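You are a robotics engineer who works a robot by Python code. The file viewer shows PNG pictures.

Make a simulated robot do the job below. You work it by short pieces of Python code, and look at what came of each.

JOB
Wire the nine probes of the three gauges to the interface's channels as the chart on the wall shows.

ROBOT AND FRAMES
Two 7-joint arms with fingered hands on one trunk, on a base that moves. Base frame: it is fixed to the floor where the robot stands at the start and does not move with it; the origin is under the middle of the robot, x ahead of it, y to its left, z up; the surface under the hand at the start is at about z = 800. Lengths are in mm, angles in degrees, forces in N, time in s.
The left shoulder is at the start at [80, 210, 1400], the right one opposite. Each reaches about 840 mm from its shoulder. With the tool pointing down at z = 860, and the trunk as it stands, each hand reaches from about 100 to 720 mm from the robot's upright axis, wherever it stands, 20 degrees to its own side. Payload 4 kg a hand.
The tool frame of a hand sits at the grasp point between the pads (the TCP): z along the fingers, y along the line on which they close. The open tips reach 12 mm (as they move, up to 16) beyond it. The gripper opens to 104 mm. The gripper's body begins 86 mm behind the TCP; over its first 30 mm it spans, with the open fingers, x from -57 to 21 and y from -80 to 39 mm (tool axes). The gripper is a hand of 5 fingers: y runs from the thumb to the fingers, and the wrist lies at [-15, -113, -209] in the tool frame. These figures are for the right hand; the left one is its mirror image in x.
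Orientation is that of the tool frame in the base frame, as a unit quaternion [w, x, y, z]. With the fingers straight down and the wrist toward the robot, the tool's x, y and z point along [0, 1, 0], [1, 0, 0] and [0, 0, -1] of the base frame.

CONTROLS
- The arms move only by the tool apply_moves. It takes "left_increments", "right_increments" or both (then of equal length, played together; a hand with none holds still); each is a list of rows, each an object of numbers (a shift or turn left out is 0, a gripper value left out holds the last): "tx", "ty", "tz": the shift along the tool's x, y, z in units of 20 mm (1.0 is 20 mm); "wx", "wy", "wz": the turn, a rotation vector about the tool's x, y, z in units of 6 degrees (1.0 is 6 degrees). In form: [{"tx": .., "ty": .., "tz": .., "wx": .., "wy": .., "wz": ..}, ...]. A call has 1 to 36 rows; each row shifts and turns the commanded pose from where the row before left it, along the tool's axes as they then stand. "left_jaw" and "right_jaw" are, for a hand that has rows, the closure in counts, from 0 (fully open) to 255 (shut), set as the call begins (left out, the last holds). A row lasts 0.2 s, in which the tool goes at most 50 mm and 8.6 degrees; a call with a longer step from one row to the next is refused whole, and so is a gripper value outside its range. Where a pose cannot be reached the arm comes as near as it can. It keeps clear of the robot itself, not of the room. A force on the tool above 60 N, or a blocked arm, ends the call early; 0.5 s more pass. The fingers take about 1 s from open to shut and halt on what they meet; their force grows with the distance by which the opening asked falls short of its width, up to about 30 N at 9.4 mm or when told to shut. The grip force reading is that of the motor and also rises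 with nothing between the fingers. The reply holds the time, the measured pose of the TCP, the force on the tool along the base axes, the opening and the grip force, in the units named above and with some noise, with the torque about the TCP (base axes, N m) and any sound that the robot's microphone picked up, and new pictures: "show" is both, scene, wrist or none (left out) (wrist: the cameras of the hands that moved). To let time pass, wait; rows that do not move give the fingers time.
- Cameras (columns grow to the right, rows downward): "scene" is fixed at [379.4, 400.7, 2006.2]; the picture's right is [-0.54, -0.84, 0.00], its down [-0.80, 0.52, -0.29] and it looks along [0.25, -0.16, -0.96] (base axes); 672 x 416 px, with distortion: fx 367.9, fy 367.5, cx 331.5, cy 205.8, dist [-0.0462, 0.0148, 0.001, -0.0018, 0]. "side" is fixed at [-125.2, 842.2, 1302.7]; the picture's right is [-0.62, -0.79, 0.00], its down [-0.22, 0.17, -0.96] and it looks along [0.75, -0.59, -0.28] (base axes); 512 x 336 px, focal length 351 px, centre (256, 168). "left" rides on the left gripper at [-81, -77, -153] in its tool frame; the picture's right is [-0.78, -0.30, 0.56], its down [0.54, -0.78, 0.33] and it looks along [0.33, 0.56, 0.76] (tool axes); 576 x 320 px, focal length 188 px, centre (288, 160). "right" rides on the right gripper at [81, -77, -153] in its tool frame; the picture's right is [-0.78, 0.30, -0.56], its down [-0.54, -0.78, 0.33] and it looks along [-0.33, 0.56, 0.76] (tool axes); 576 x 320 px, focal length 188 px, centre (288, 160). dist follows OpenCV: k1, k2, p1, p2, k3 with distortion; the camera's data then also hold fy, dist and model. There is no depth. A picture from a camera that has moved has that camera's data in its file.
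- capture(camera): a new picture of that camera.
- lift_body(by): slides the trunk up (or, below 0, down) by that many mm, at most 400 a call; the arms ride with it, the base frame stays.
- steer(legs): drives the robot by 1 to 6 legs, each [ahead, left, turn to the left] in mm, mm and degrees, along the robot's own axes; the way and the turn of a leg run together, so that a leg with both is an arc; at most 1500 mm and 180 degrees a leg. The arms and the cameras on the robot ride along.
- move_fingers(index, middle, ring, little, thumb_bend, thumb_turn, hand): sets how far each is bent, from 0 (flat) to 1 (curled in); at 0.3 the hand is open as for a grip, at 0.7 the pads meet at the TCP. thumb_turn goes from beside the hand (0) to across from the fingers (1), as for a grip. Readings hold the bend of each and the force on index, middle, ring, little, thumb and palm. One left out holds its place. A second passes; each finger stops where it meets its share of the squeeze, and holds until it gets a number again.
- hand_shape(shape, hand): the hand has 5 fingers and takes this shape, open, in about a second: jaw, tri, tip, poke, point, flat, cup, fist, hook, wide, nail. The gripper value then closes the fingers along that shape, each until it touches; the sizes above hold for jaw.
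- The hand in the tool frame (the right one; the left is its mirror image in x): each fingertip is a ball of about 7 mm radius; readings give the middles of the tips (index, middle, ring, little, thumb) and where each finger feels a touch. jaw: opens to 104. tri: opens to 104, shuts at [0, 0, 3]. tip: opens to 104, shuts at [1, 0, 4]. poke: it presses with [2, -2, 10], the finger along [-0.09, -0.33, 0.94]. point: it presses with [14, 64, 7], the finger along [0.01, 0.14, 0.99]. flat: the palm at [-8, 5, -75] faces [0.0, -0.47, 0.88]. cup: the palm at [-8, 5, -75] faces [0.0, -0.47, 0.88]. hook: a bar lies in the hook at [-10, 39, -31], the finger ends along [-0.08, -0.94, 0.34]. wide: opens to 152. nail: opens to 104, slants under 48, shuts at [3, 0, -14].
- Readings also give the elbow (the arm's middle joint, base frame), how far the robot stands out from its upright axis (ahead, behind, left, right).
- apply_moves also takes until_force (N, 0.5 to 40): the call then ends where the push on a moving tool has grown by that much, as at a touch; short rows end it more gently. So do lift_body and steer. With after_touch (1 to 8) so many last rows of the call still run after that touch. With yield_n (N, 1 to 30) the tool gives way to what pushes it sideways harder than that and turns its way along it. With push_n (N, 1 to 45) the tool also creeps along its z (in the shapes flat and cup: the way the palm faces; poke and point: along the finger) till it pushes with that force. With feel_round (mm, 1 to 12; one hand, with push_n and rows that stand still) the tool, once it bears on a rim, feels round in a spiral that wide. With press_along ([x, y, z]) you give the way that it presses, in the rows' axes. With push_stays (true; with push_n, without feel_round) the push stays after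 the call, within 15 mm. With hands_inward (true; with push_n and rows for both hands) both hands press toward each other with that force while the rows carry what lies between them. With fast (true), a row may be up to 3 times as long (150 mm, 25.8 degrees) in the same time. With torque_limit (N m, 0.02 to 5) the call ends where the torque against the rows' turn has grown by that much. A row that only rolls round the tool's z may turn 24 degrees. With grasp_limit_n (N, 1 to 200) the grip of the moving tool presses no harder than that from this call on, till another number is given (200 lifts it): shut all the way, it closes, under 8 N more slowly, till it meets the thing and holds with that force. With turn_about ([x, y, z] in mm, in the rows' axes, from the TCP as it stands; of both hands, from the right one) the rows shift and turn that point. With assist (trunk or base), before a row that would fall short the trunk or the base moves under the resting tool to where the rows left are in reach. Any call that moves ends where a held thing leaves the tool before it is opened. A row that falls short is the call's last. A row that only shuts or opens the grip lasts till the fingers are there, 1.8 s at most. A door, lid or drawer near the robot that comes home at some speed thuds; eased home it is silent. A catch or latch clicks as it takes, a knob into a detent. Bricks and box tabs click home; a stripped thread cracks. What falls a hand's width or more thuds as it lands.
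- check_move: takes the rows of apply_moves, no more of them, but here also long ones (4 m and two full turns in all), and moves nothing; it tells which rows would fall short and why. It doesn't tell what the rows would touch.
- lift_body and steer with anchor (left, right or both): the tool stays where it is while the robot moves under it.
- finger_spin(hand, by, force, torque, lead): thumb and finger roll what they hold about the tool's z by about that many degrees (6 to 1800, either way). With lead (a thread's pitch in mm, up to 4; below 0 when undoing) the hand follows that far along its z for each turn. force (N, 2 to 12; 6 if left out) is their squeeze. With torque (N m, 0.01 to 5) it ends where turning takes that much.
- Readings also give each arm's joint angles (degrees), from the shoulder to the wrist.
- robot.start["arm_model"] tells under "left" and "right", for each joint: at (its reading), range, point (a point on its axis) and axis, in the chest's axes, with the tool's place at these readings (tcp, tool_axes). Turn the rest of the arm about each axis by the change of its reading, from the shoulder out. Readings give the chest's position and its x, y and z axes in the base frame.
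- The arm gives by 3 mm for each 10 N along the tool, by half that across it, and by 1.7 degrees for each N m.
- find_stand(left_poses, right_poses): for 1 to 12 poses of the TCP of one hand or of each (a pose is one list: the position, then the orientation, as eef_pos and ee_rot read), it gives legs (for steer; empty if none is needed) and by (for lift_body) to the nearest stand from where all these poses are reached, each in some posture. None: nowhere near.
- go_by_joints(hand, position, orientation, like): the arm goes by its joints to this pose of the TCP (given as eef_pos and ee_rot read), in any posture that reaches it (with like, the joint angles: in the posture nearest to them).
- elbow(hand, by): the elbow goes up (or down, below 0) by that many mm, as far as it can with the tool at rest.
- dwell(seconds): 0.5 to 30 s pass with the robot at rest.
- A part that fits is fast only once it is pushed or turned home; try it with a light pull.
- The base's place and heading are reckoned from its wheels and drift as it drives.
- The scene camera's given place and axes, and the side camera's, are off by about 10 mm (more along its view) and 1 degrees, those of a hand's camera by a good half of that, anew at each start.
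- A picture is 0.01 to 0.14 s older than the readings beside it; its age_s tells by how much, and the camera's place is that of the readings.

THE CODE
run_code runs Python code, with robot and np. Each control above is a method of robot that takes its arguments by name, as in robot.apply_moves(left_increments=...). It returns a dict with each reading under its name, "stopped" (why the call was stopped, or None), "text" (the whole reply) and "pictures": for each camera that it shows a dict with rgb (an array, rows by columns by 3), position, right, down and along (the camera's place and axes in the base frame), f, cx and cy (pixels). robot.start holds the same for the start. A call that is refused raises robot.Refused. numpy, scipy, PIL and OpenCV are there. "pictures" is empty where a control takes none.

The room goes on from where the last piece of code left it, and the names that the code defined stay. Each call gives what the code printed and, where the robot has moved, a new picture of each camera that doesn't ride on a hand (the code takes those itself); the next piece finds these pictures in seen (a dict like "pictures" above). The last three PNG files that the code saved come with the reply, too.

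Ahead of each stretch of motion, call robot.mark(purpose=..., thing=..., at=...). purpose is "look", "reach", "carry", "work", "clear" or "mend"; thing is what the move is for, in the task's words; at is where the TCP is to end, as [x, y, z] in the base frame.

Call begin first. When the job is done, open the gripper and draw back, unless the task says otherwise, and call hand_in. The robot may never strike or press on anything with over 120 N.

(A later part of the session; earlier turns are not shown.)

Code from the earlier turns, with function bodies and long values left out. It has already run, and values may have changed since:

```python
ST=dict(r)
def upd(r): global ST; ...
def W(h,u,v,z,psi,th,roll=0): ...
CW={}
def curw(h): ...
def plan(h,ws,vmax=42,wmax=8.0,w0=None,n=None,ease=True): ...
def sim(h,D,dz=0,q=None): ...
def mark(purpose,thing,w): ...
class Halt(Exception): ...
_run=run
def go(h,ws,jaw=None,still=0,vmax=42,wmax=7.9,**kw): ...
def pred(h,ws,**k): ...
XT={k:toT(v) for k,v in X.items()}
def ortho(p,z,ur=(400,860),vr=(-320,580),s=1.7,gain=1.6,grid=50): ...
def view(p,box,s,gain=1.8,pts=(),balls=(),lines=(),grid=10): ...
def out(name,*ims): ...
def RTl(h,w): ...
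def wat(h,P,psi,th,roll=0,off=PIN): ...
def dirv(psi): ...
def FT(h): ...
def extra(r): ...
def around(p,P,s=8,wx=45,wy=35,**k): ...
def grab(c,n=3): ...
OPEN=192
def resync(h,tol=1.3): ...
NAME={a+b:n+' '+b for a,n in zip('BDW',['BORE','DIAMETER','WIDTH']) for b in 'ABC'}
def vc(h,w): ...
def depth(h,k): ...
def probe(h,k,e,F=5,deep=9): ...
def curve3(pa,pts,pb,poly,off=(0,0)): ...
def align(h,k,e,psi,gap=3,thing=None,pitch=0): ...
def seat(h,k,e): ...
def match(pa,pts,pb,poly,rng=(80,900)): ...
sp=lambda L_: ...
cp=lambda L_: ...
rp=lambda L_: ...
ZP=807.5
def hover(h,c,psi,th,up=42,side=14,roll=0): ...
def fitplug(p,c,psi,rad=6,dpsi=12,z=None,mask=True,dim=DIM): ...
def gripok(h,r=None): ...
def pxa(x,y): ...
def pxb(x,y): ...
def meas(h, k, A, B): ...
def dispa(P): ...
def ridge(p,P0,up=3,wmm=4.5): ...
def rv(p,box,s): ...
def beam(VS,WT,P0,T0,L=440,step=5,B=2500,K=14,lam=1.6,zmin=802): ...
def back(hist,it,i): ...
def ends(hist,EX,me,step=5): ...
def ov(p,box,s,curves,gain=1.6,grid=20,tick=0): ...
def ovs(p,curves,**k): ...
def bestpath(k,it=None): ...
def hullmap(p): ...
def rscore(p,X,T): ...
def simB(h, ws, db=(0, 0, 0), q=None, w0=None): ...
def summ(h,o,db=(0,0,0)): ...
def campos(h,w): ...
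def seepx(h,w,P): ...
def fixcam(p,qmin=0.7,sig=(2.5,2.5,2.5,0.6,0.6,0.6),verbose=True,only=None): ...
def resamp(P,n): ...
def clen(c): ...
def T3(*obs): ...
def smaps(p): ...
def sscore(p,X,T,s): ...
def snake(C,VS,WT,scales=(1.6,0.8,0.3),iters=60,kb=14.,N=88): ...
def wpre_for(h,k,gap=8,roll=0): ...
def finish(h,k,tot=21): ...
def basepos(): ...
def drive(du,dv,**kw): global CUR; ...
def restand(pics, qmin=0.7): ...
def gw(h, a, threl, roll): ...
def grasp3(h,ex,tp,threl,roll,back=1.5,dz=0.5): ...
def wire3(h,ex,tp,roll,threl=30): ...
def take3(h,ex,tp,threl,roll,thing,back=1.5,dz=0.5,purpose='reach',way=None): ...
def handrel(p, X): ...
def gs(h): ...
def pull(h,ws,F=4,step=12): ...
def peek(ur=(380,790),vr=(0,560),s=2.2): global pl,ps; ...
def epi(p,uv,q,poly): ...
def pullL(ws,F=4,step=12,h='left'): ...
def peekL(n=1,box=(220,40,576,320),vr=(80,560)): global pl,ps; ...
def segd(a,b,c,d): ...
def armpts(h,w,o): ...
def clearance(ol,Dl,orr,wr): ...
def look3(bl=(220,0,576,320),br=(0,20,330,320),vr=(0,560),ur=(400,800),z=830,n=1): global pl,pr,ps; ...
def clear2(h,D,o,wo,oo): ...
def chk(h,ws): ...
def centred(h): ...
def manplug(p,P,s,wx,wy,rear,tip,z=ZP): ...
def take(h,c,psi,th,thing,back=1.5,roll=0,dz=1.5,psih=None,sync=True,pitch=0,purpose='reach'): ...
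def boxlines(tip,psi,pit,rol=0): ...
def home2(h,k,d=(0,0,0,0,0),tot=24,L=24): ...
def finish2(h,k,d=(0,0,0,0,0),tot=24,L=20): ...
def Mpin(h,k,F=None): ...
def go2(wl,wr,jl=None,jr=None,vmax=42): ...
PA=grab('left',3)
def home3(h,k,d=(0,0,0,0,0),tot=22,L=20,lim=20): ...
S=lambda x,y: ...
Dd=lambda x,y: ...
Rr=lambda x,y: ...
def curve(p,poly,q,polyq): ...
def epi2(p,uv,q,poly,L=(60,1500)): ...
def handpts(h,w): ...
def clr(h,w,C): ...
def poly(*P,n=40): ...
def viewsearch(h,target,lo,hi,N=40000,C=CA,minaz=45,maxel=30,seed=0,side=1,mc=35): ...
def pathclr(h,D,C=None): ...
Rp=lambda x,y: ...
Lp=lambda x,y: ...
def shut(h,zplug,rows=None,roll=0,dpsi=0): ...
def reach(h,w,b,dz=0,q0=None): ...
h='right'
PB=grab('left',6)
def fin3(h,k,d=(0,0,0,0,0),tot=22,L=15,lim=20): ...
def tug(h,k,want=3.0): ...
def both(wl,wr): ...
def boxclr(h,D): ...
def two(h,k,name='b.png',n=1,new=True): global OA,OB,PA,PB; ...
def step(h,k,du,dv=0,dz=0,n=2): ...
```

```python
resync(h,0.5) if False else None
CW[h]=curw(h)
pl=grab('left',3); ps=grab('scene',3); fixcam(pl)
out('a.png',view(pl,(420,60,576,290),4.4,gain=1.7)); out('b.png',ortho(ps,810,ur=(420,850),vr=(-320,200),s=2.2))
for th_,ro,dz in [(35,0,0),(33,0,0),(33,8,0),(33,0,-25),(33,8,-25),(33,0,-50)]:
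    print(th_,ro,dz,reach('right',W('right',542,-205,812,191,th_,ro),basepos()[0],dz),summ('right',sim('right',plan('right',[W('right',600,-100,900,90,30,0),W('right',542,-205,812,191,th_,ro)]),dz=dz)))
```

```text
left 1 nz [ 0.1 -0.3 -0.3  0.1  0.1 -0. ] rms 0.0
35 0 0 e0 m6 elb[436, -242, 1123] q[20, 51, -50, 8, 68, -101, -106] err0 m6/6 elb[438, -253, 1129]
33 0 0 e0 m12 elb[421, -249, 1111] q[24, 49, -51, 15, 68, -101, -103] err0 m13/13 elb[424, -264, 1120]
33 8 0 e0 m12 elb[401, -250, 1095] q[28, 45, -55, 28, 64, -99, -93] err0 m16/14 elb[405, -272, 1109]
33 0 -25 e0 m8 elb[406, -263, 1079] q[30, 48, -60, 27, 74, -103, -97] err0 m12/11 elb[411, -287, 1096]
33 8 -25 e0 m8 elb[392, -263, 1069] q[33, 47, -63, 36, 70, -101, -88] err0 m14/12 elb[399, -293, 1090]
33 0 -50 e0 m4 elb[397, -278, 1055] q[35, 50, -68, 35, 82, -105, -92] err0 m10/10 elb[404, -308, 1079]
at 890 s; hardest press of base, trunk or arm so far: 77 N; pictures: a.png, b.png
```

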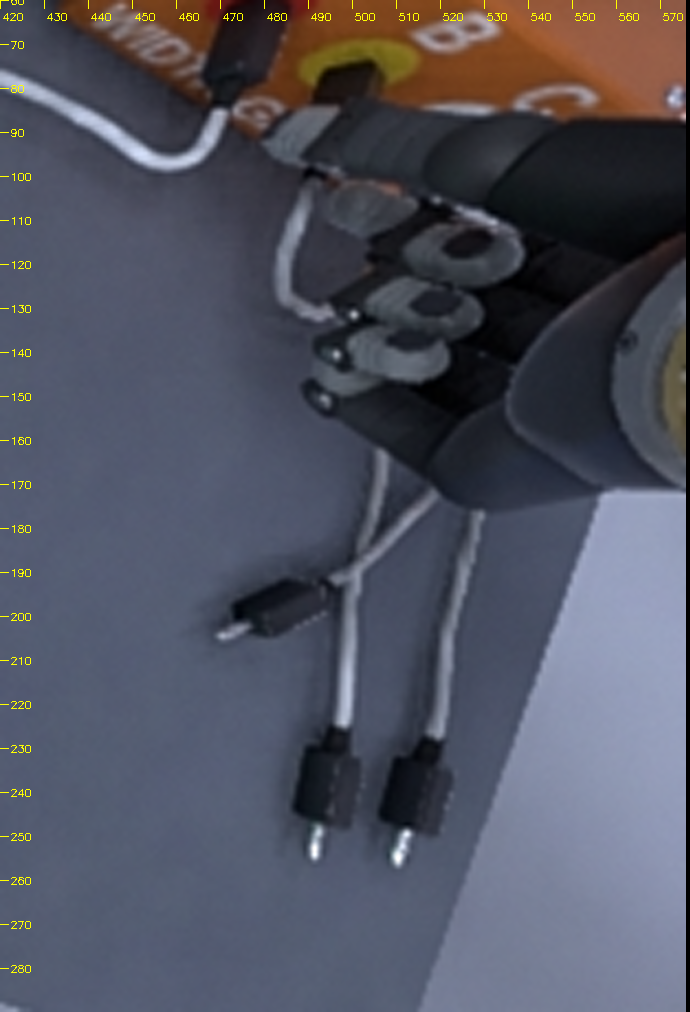

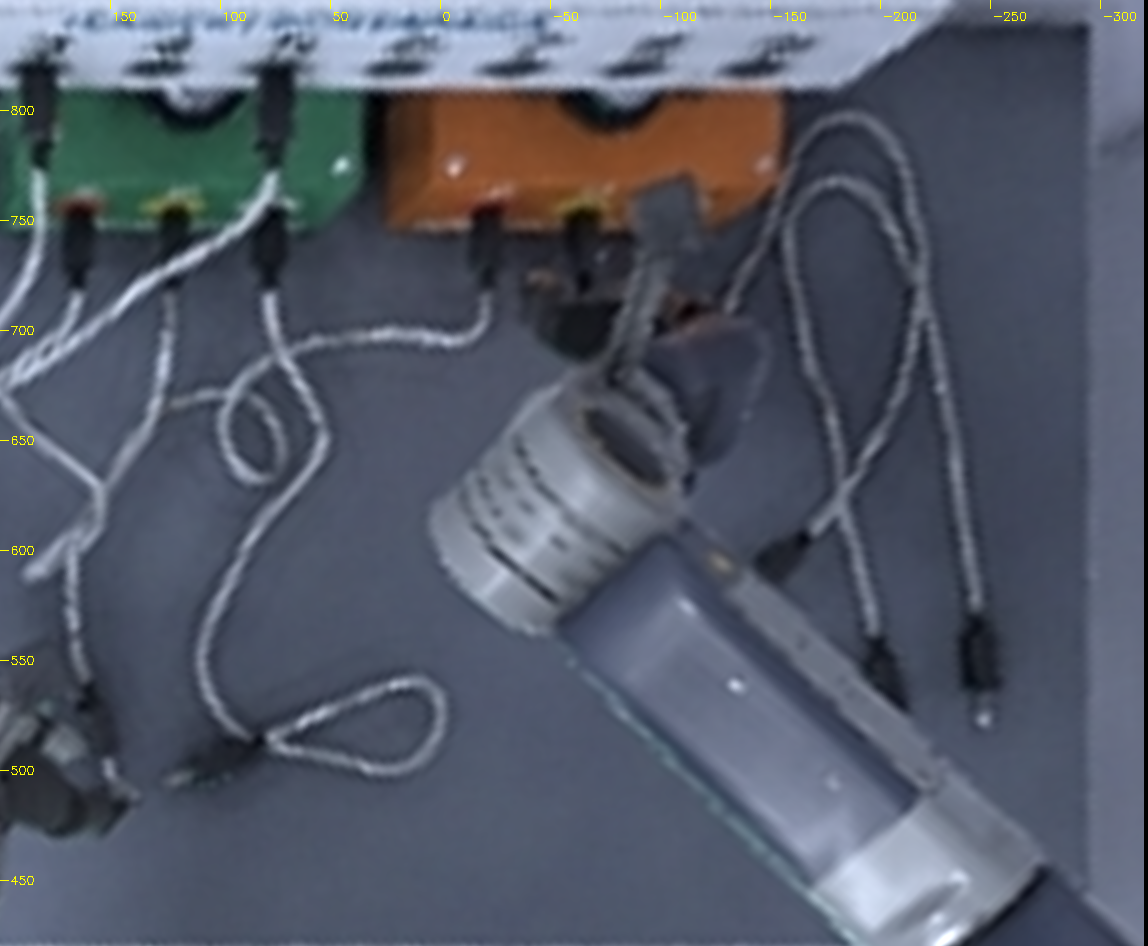

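```python
cR=np.array([539,-203,ZP]); wg,wh=hover('right',cR,190,33,up=42,side=10)
w0=CW[h].copy()
ws=[w0+[-14,-4,26,0,0,0],W(h,650,-95,905,35,33,8),W(h,580,-160,895,115,33,3),wh]
o=pred(h,ws); D=plan(h,ws); print(boxclr(h,D)); chk(h,ws)
mark('reach',"free lead for WIDTH C",wg)
go(h,ws)
p=grab('right',2); out('a.png',around(p,cR,12,55,40,gain=2.0,grid=0))
```

```text
pred right n 26 q [  33.    48.7  -60.3   30.5   74.6 -105.7  -94.5] err 0.0 minmargin 9 elb [ 405.6 -296.7 1122.4] elb vmin -298 elb zmin 1027 wrist [ 688.9 -302.  1021.9]
[39, 59, 66, 70, 74, 79, 85, 91, 97, 101, 104, 108, 110, 91, 75, 62, 51, 43, 38, 37, 38, 43, 50, 60, 72, 79]
26 every row is in reach
right w [ 538.9 -212.7  853.1  189.5   33.5    0.2] dcmd [-5.8 -0.5 -1.5 -0.5  0.5  0.2] F [-0.2 -0.2 -0.5] wid 25.6 gf 0.1 q [  30   43  -40   33   56 -110  -96] elb [ 395 -273 1102] cz 1330.8
at 897 s; hardest press of base, trunk or arm so far: 77 N; pictures: scene, side, a.png
```

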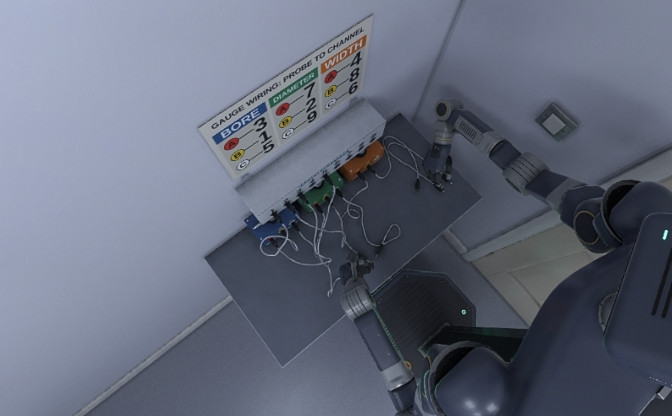

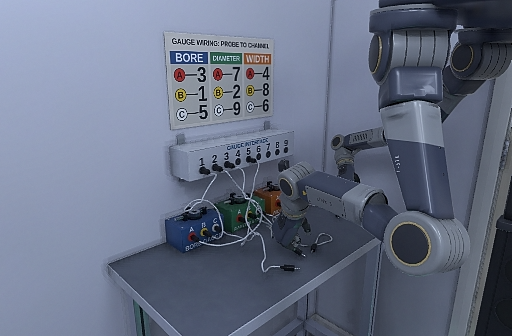

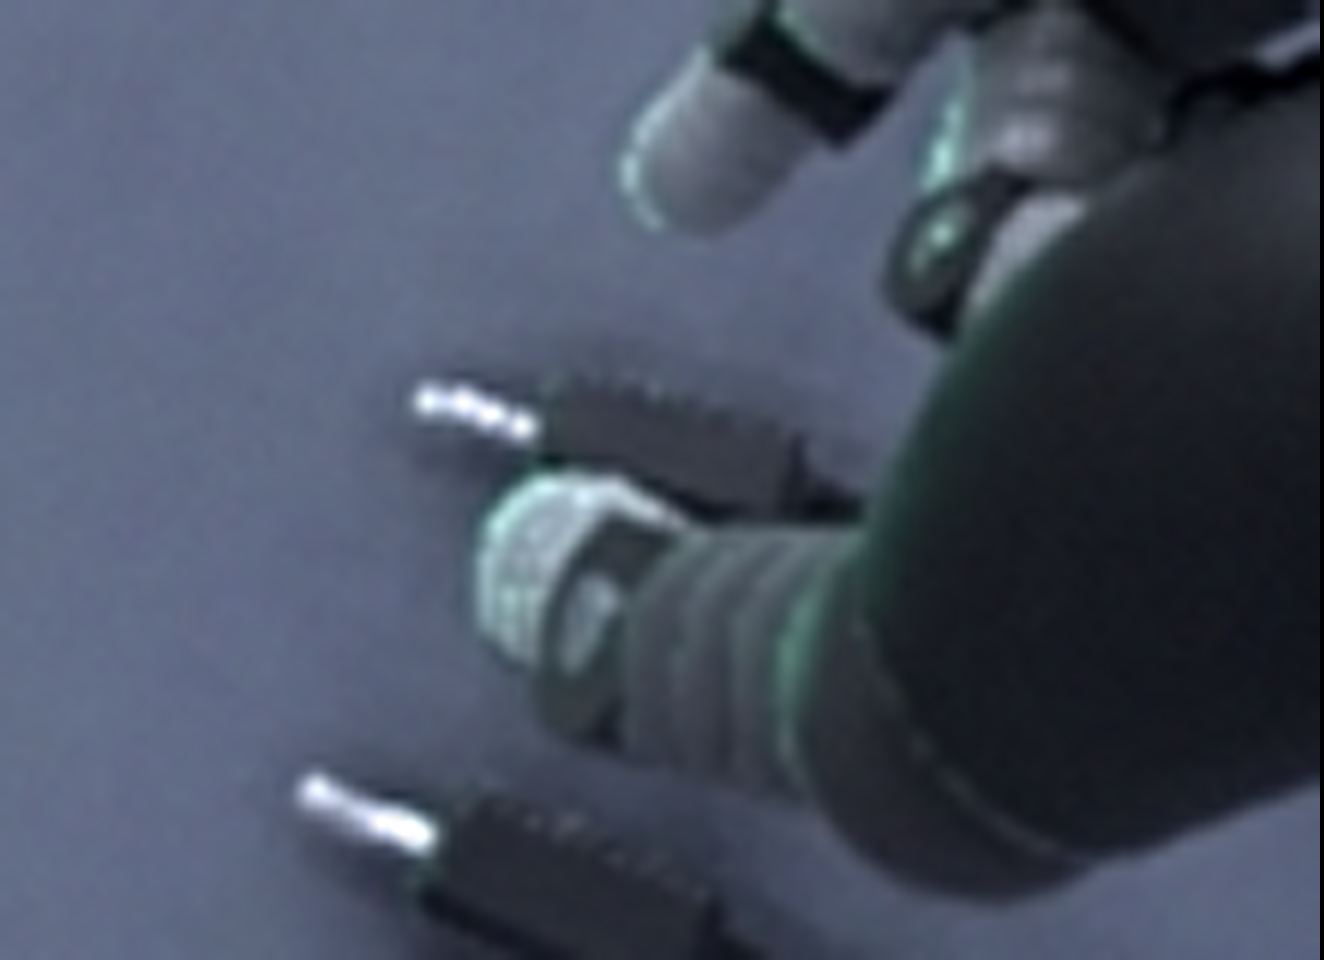

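```python
c,psi=manplug(p,cR,12,55,40,(895,515),(415,396)); c=c-dirv(psi)*0.8
out('b.png',around(p,cR,12,55,40,gain=2.4,grid=0,lines=boxlines(c+dirv(psi)*27.5,psi,0)))
resync(h,1.8); print(CW[h])
wg=wat(h,np.array([c[0],c[1],809])-dirv(psi)*1.5,psi%360,33,0); chk(h,[wg])
```

```text
manual [ 537.7 -201.   807.5] -167.2 len 51.7
[ 538.9 -212.7  853.1  189.5   33.5    0.2]
3 every row is in reach
at 897 s; hardest press of base, trunk or arm so far: 77 N; pictures: scene, side, b.png
```

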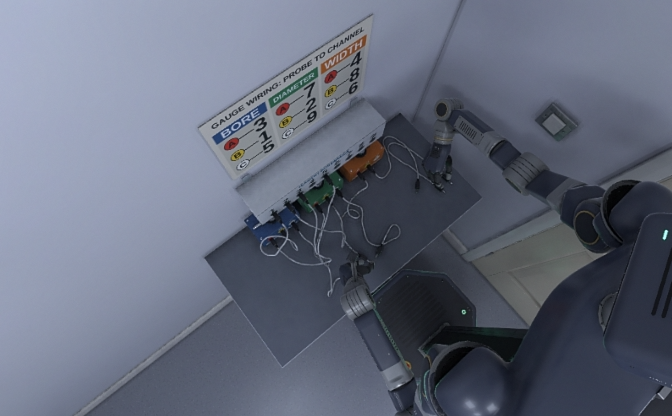

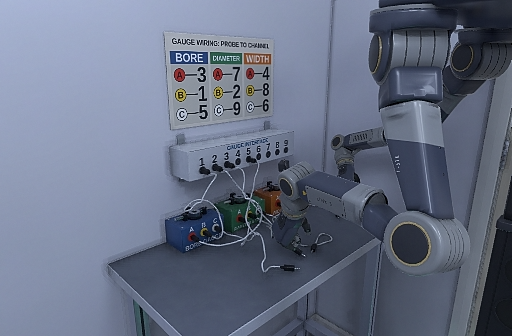

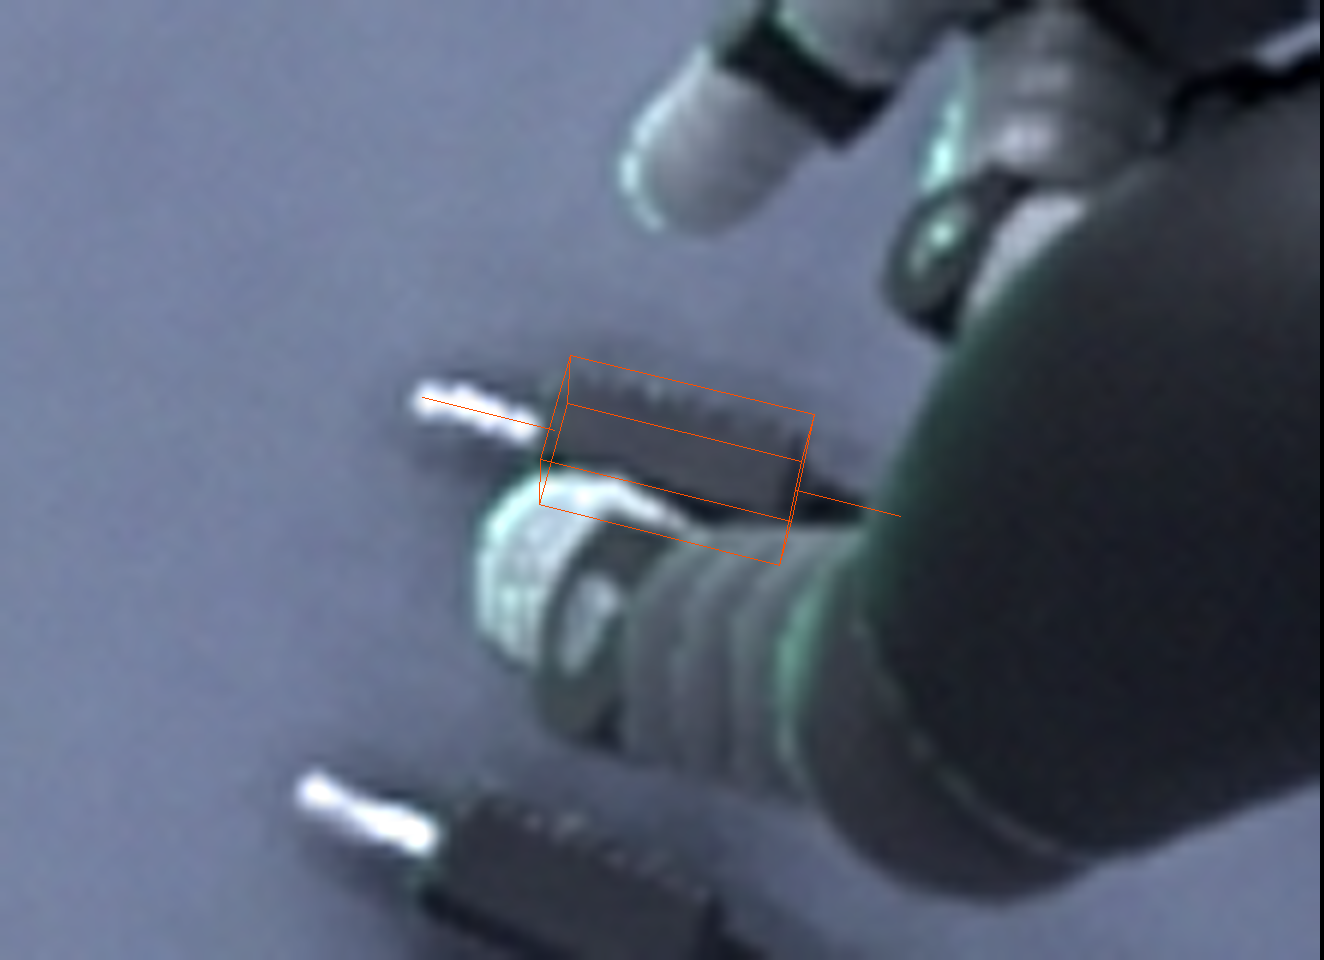

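```python
c=c+dirv(psi+90)*1.2+dirv(psi)*0.6
take(h,c,psi,33,"free lead's plug for WIDTH C")
w0=CW[h].copy(); wp=wpre_for(h,'WC',12,14); print(wp)
ws=[w0+[-16,6,24,-8,0,0],W(h,505,-125,850,145,35,2),W(h,535,-62,858,95,34,5)]
pred(h,ws); mark('carry',"free lead's plug to WIDTH C",wp)
go(h,ws); print(gripok(h),ST['right_touch'],ST['right_finger forces'])
pl=grab('left',2); ps=grab('scene',3)
out('a.png',view(pl,(420,60,576,290),4.4,gain=1.7)); out('b.png',ortho(ps,810,ur=(420,850),vr=(-320,200),s=2.2))
```

```text
right w [ 542.  -201.1  813.2  193.    32.9    0.1] dcmd [ 0.4  0.3  1.1  0.1 -0.1  0.1] F [-0.7 -0.2  1.5] wid 25.7 gf 0.0 q [  22   47  -40   18   57 -102 -104] elb [ 418 -253 1115] cz 1330.9
grip 6.6 [18.5, 0.0, 0.0, 0.1, 22.1, 0.0] [[1.4, 4.3, 4.3], None, None, None, [0.2, -10.3, 3.6]] [ 0.9 -1.   3.6]
{'th': 32.537684090838646, 'dz': 1.8503861239396429, 'roll': 0, 'dpsi': 0.0} [ 541.3 -204.3  809.4]
pinch middle [ 0.8 -3.   4. ]
[705.3 -95.6 846.6  -0.   32.5  14. ]
 pred right n 14 q [ 59.8 -16.4 -37.8  96.4  33.4 -68.4 -24.6] err 0.0 minmargin 9 elb [ 169.4  -87.  1047.4] elb vmin -279 elb zmin 1030 wrist [ 447.9 -199.5 1032.3]
right w [534.5 -59.5 857.9  95.1  34.2   5.2] dcmd [-0.5  2.5 -0.1  0.1  0.2  0.2] F [-0.1  0.4 -0.1] wid 5.7 gf 8.8 q [ 53 -15 -33  97  35 -68 -23] elb [ 165  -96 1045] cz 1329.5
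True [[2.1, 4.3, 4.5], None, None, None, [1.5, -7.7, 2.7]] [8.8, 0.1, 0.0, 0.0, 8.7, 0.0]
at 905 s; hardest press of base, trunk or arm so far: 77 N; pictures: scene, side, a.png, b.png
```

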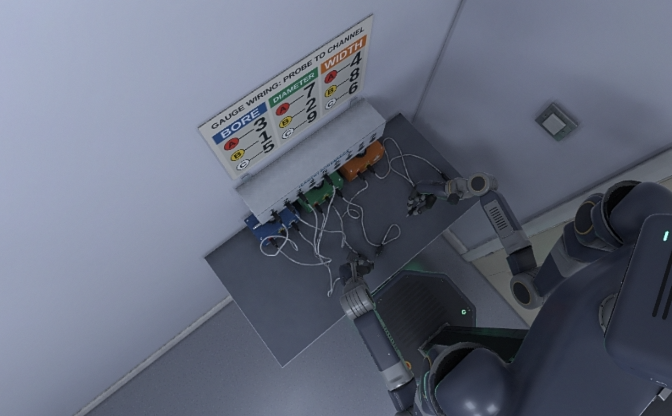

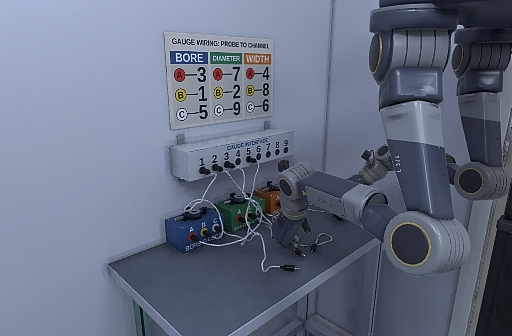

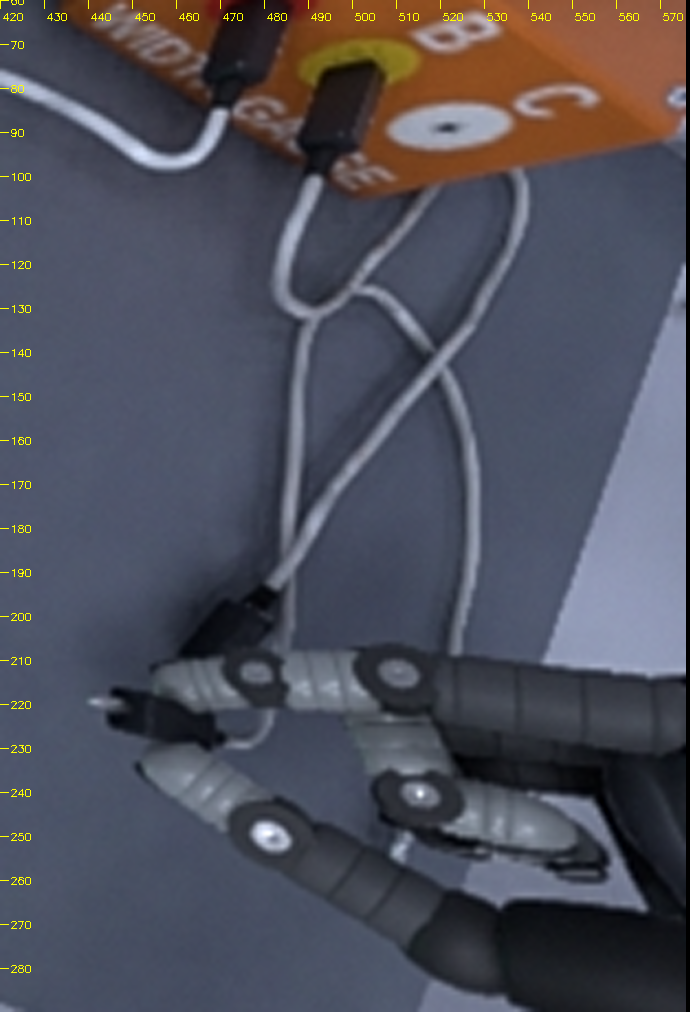

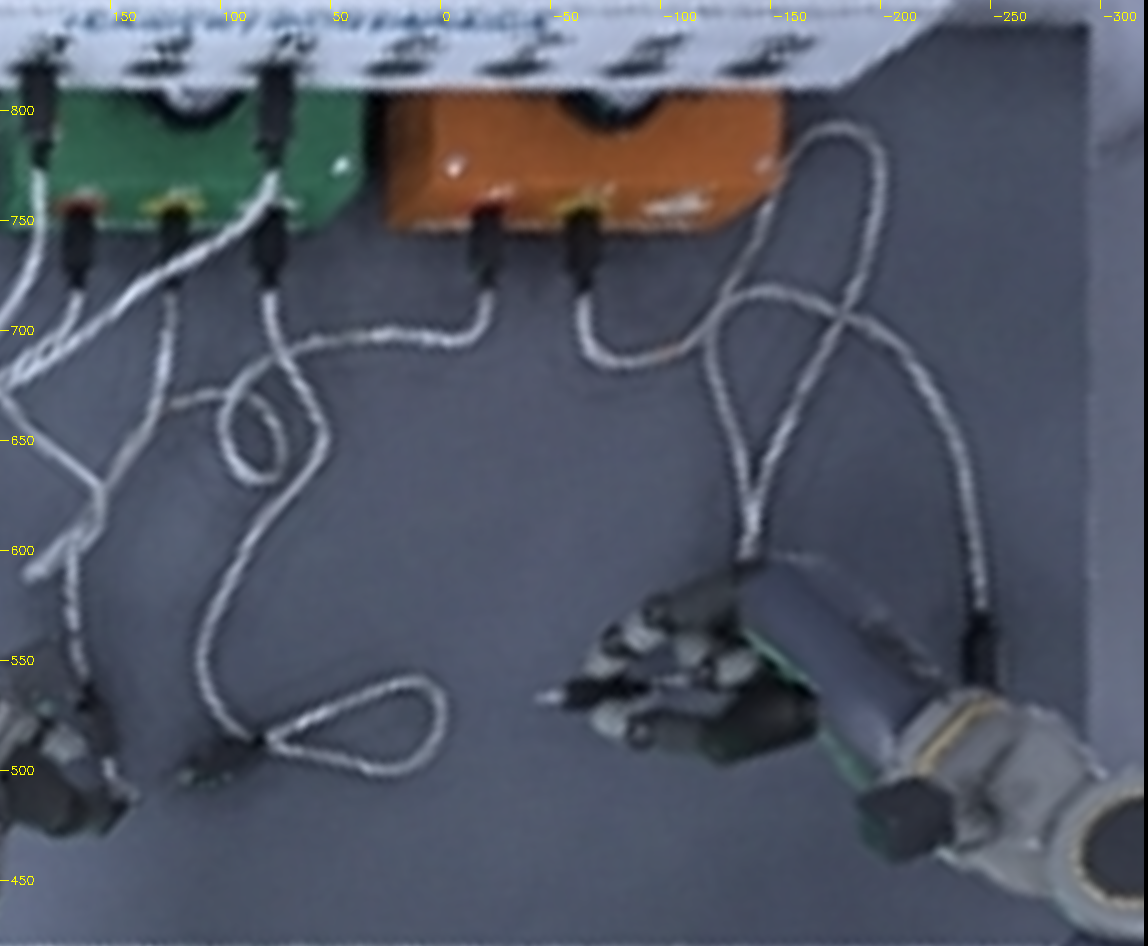

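```python
ws=[W(h,600,-52,862,40,33,9),W(h,665,-80,862,8,32.5,13),wp+[-12,2,3,1,0,0],wp]
pred(h,ws); go(h,ws); print(gripok(h),ST['right_touch'],ST['right_finger forces'])
two(h,'WC'); out('a.png',view(PB,(420,60,576,290),4.4,gain=1.7))
```

```text
pred right n 14 q [105.  -30.5 -98.5  70.5 -60.7 -55.7 115.1] err 55.9 minmargin 2 elb [ 248.   -15.1 1069.7] elb vmin -92 elb zmin 1047 wrist [ 544.8  -10.4 1021.6]
right w [703.6 -95.  845.1   0.2  32.4  14.2] dcmd [-1.6  0.5 -1.5  0.2 -0.1  0.2] F [-0.4  1.   0.6] wid 7.0 gf 8.4 q [  2  20 -32  69 -26 -76 139] elb [ 316 -179 1038] cz 1328.6
True [[0.9, 4.0, 4.4], None, None, None, [1.9, -8.8, 2.4]] [9.7, 0.0, 0.1, 0.1, 9.7, 0.1]
model hole A [147. 259.] B [1273.  129.] touch [0.9, 4.0, 4.4] [1.9, -8.8, 2.4] 9.7
at 910 s; hardest press of base, trunk or arm so far: 77 N; pictures: scene, side, b.png, a.png
```

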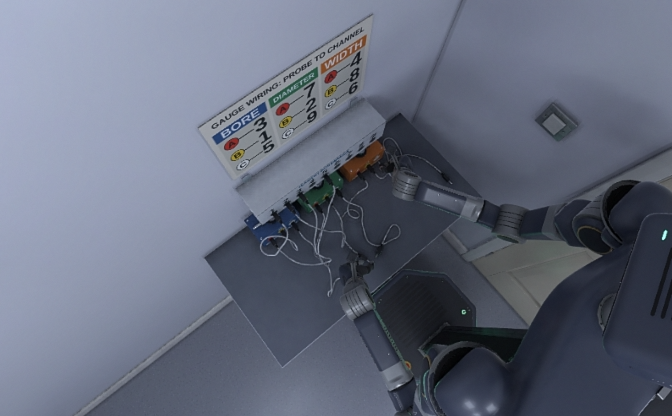

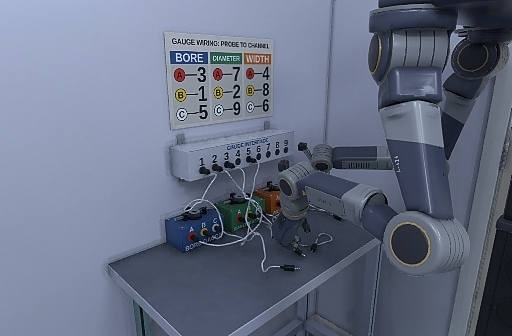

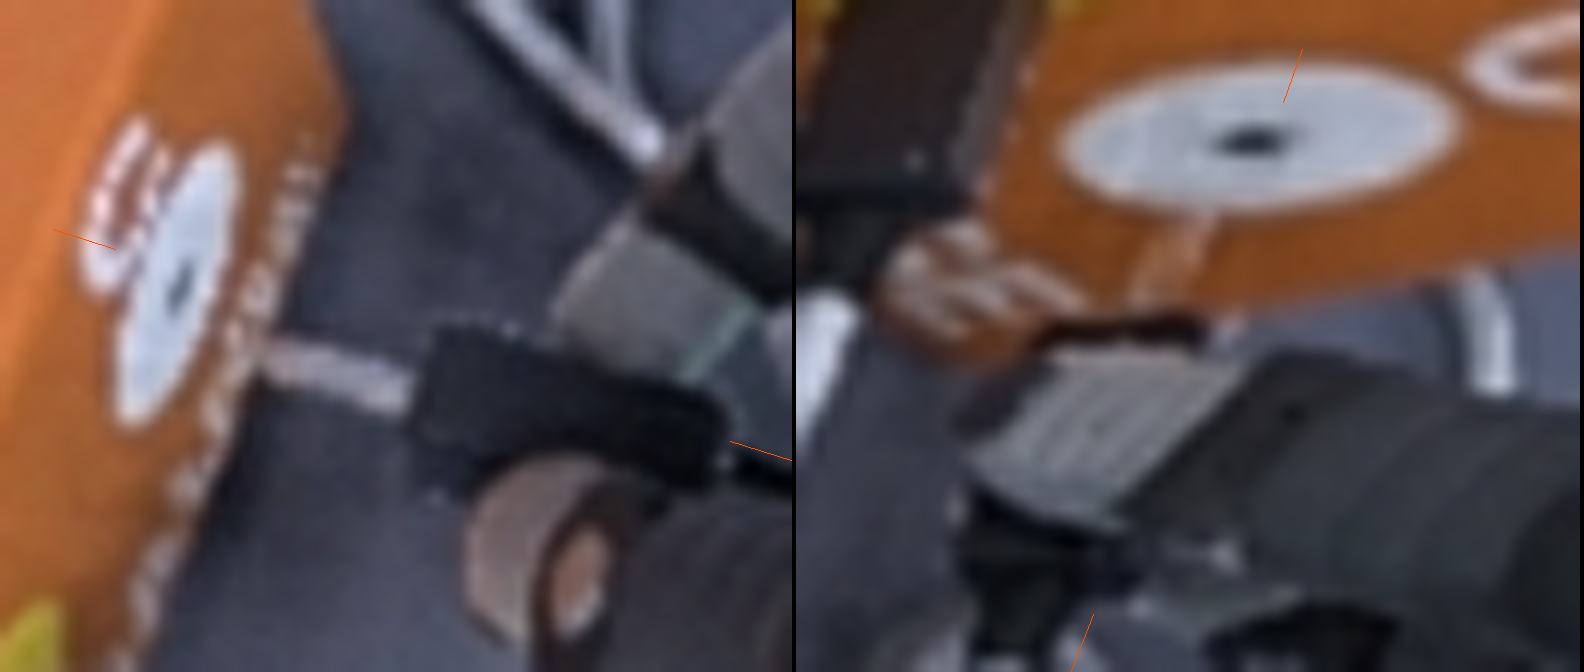

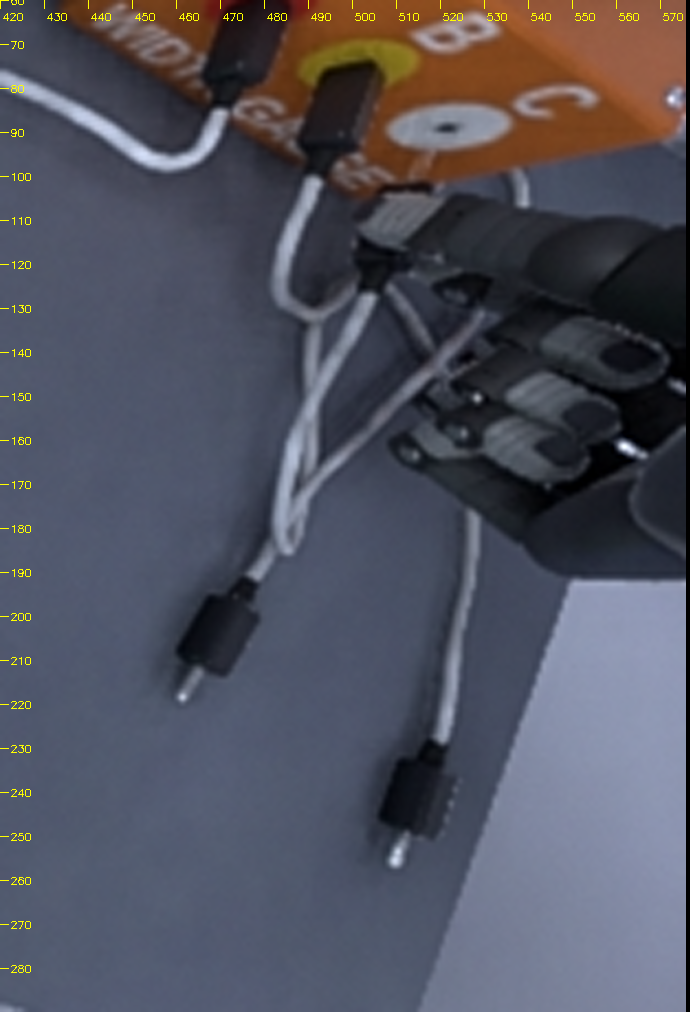

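```python
e,psi,pit=meas(h,'WC',[(179,289),(262,356),(790,492)],[(1252,141),(1200,215),(1012,650)])
align(h,'WC',e,psi,2.5,pitch=pit); two(h,'WC')
```

```text
tip [-9.7  3.3  0.3] res [ 0.4 -0.1  0.  -0.3] psi 4.0 pitch 5.3
right w [711.  -96.4 848.3  -4.   26.9  14.2] dcmd [-1.6  0.9 -1.1  0.  -0.3  0.2] F [-0.7  0.4 -1.3] wid 6.5 gf 9.4 q [ -1  25 -31  64 -20 -82 138] elb [ 342 -171 1050] cz 1328.6
model hole A [134. 265.] B [1275.  131.] touch [0.8, 3.7, 4.1] [1.3, -9.3, 3.3] 8.4
at 911 s; hardest press of base, trunk or arm so far: 77 N; pictures: scene, side, b.png
```

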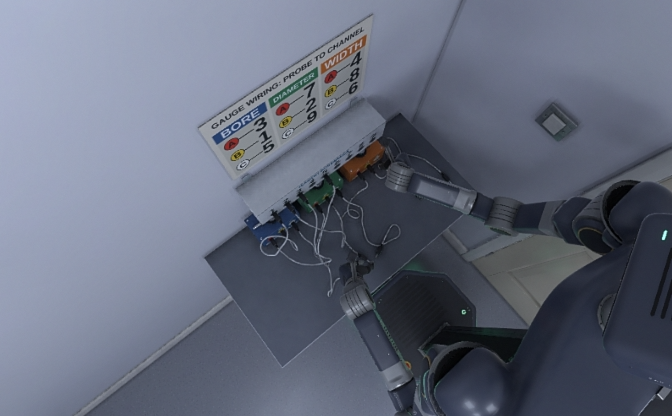

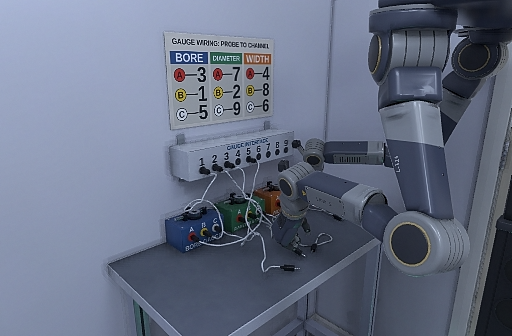

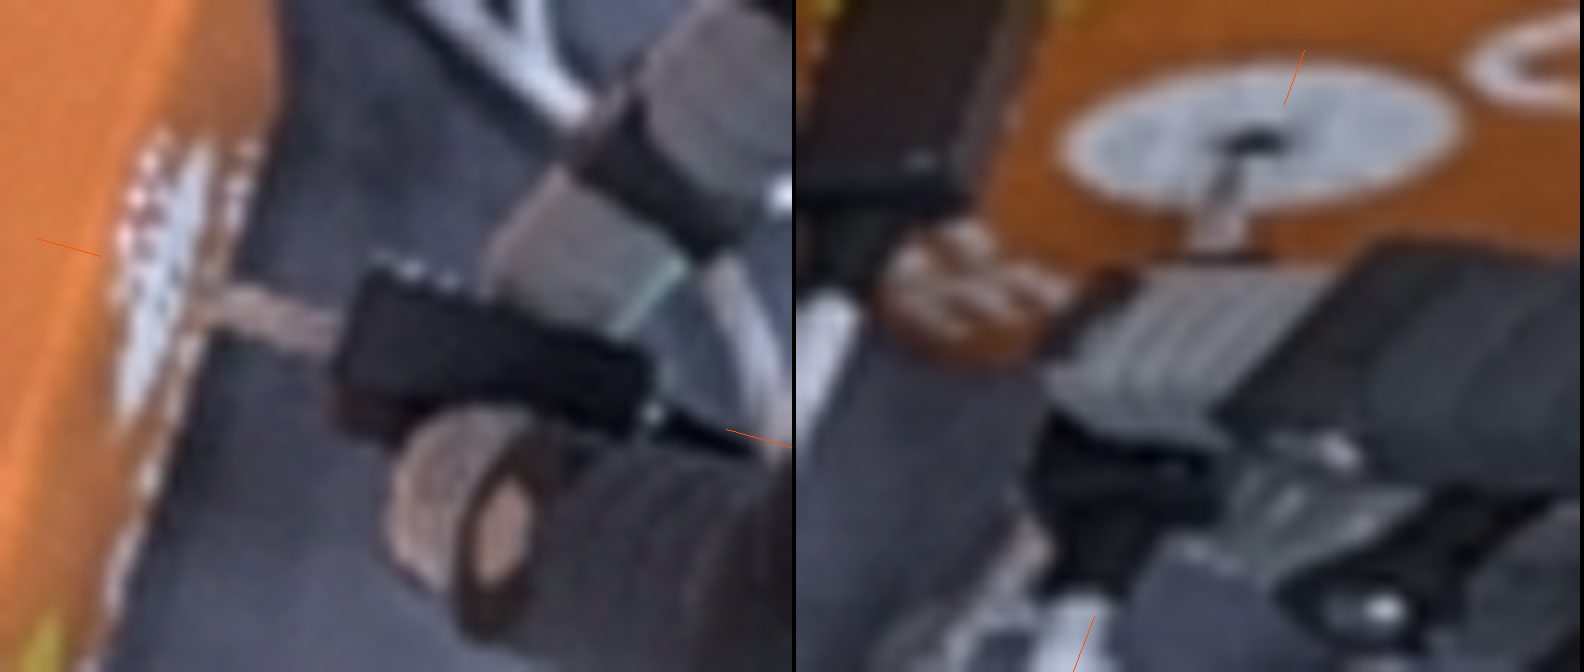

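```python
wm=curw(h); tipw=XT['WC']+np.array([-2.5,0.8,-0.3]); off=RTl(h,wm).T@(tipw-wm[:3])
w1=wat(h,XT['WC']+[-2.5,0,0],wm[3],wm[4]+1.5,32,off=off); d=w1-wm; print(d,campos(h,w1+[19,0,0,0,0,0])[0],boxclr(h,[w1+[19,0,0,0,0,0]]))
D=np.array([CW[h]+d*s for s in (0.3,0.7,1)]); print([a[0] for a in pathclr(h,D)])
r=_run(h,D); two(h,'WC')
```

```text
[-0.3 -2.  -2.3  0.   1.5 17.8] [ 726.3 -124.6 1033.6] [6]
[60, 62, 63]
right w [710.2 -99.2 846.   -4.   28.5  32.1] dcmd [-2.1  0.  -1.1  0.  -0.2  0.4] F [ 0.5 -0.3 -0.9] wid 6.4 gf 8.4 q [  7  19 -24  72  -8 -72 130] elb [ 308 -178 1040] cz 1328.6
model hole A [142. 273.] B [1274.  128.] touch [1.4, 3.4, 4.1] [1.0, -9.4, 2.9] 8.6
at 912 s; hardest press of base, trunk or arm so far: 77 N; pictures: scene, side, b.png
```

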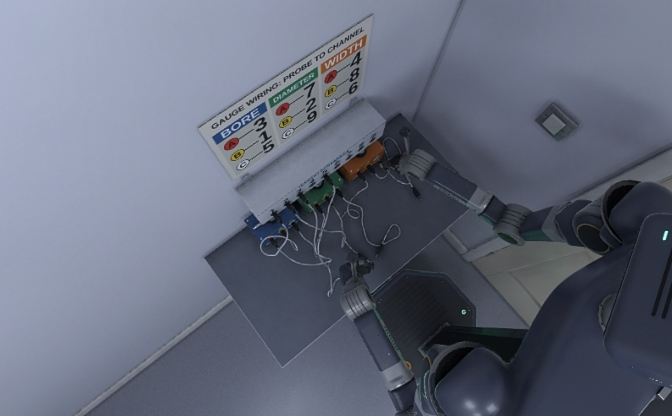

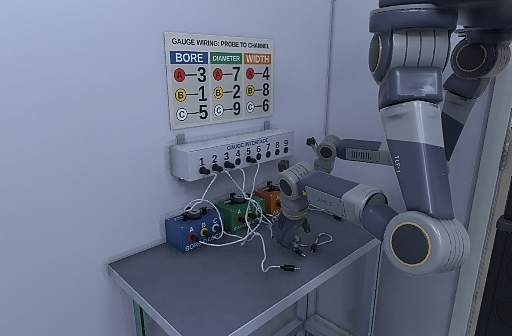

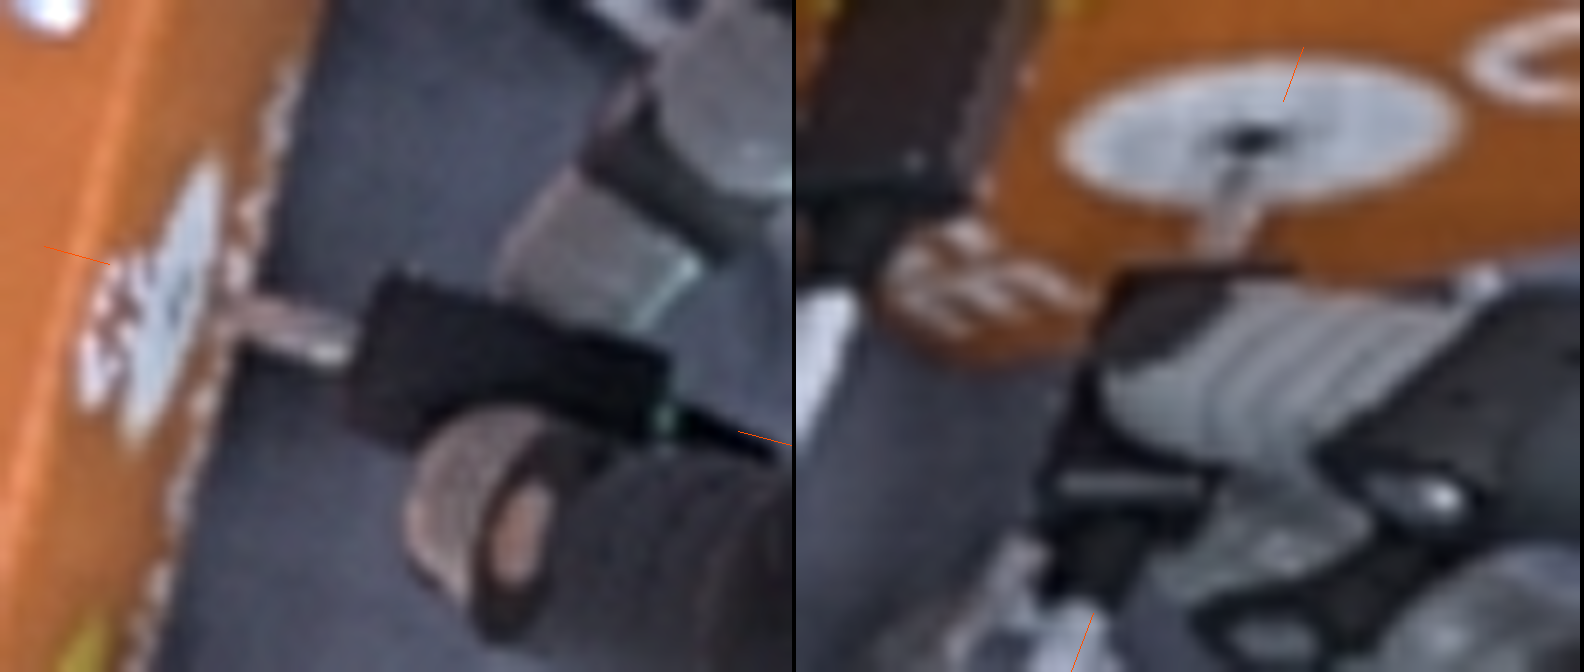

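```python
def seat(h,k,nmax=6,Fmax=17,first=4.5):
    w=curw(h); wr_=RTl(h,w)@np.array([-15 if h=='right' else 15,-113,-209.])
    iv=0.15*wr_[1]/68; iz=0.34*(-wr_[0])*wr_[2]/(125*190.)
    for i in range(nmax):
        F=FT(h); M=Mpin(h,k); L=4-depth(h,k)
        if -F[0]>Fmax: return False
        du=first if -F[0]<9 else 3.0
        dv=float(np.clip(-M[2]/L*0.6,-2.2,2.2))+iv*du; dz=float(np.clip(M[1]/L*0.5,-1.8,1.8))+iz*du
        print('  du,dv,dz',du,round(dv,1),round(dz,1))
        if step(h,k,du,dv,dz): return True
        print('  ',ST[h+'_touch'][0],ST[h+'_touch'][4],ST[h+'_finger forces'][0])
    return False
def tug(h,k,want=3.0):
    w0=CW[h].copy(); m0=curw(h); mark('work','light pull on the plug in '+NAME[k],w0); F=FT(h)
    wr_=RTl(h,m0)@np.array([-15 if h=='right' else 15,-113,-209.]); iv=0.15*wr_[1]/68; iz=0.34*(-wr_[0])*wr_[2]/(125*190.)
    d=float(np.clip((3.5-F[0])*0.76,3,15)); v=np.array([-d,-iv*d,-iz*d,0,0,0])
    r=_run(h,np.array([w0+v*.65,w0+v]),still=2,check=False); F=FT(h); mv=curw(h)[0]-m0[0]
    print('tug',round(d,1),'F',F,'moved',round(mv,1))
    if F[0]<1.2: raise Halt('pull gave no force')
def release(h,k):
    mark('clear','plug in '+NAME[k],curw(h)+[-14,0,22,0,0,0])
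    r=upd(robot.apply_moves(**{h+'_increments':[dict(tx=0.)]*2,h+'_jaw':OPEN},grasp_limit_n=200)); extra(r); print('released',ST[h+'_width'],FT(h),r.get(h+'_touch'))
dep,r=probe(h,'WC',np.array([-3.0,0,0]),5,deep=10)
print(ST['right_touch'],Mpin(h,'WC'),FT(h))
if dep<4.5: two(h,'WC'); raise Halt('not in')
ok=seat(h,'WC'); print(ok); two(h,'WC')
```

```text
> stopped in row 7 (right hand): the force on the tool changed by as much as was asked; the commanded pose now lies on the row's line, as far along as the tool got
right w [721.7 -98.9 845.1  -4.   28.4  32.1] dcmd [0. 0. 0. 0. 0. 0.] F [-2.5 -0.9 -0.3] wid 5.2 gf 19.6 q [  6  21 -24  69  -8 -71 131] elb [ 321 -179 1042] cz 1328.5
probe: tip depth 8.4 stopped 18.9
[[1.3, 5.2, 4.2], None, None, None, [-0.7, -7.7, 2.8]] [15. -7. 27.] [-2.5 -0.9 -0.3]
  du,dv,dz 4.5 -0.5 1.4
right w [722.8 -99.6 846.4  -4.3  28.1  31.9] dcmd [-3.5 -0.2 -0.1 -0.4 -0.2 -0.1] F [-5.7 -1.8  0.5] wid 5.1 gf 20.3 q [  6  22 -24  69  -8 -71 130] elb [ 323 -184 1044] cz 1330.1
  step -22.6 F [-5.7 -1.8  0.5] M [-21.  34.   3.] 
   [0.9, 5.2, 3.3] [0.0, -7.8, 3.0] 18.9
  du,dv,dz 4.5 0.0 2.2
right w [724.4 -99.6 847.4  -4.3  27.8  31.9] dcmd [-6.4 -0.2 -1.2 -0.3 -0.6 -0.2] F [-10.4  -0.9  -0.3] wid 5.1 gf 19.6 q [  6  22 -24  68  -7 -72 130] elb [ 327 -180 1043] cz 1329.3
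  step -21.3 F [-10.4  -0.9  -0.3] M [-30. -26. -27.] 
   [1.1, 5.6, 4.6] [-1.4, -7.8, 2.2] 19.0
  du,dv,dz 3.0 0.7 0.5
   > heard: snap
right w [727.  -98.3 847.2  -4.3  27.7  32. ] dcmd [-6.7  0.3 -1.9 -0.3 -0.7 -0.1] F [-11.4  -0.   -1.2] wid 5.1 gf 19.6 q [  6  23 -24  67  -7 -71 130] elb [ 332 -179 1045] cz 1329.3
  step -18.2 F [-11.4  -0.   -1.2] M [ 11. -24. -13.] snap
True
model hole A [140. 269.] B [1279.  131.] touch [0.1, 5.1, 3.6] [-0.3, -7.9, 2.9] 21.0
at 917 s; hardest press of base, trunk or arm so far: 77 N; pictures: scene, side, b.png
```

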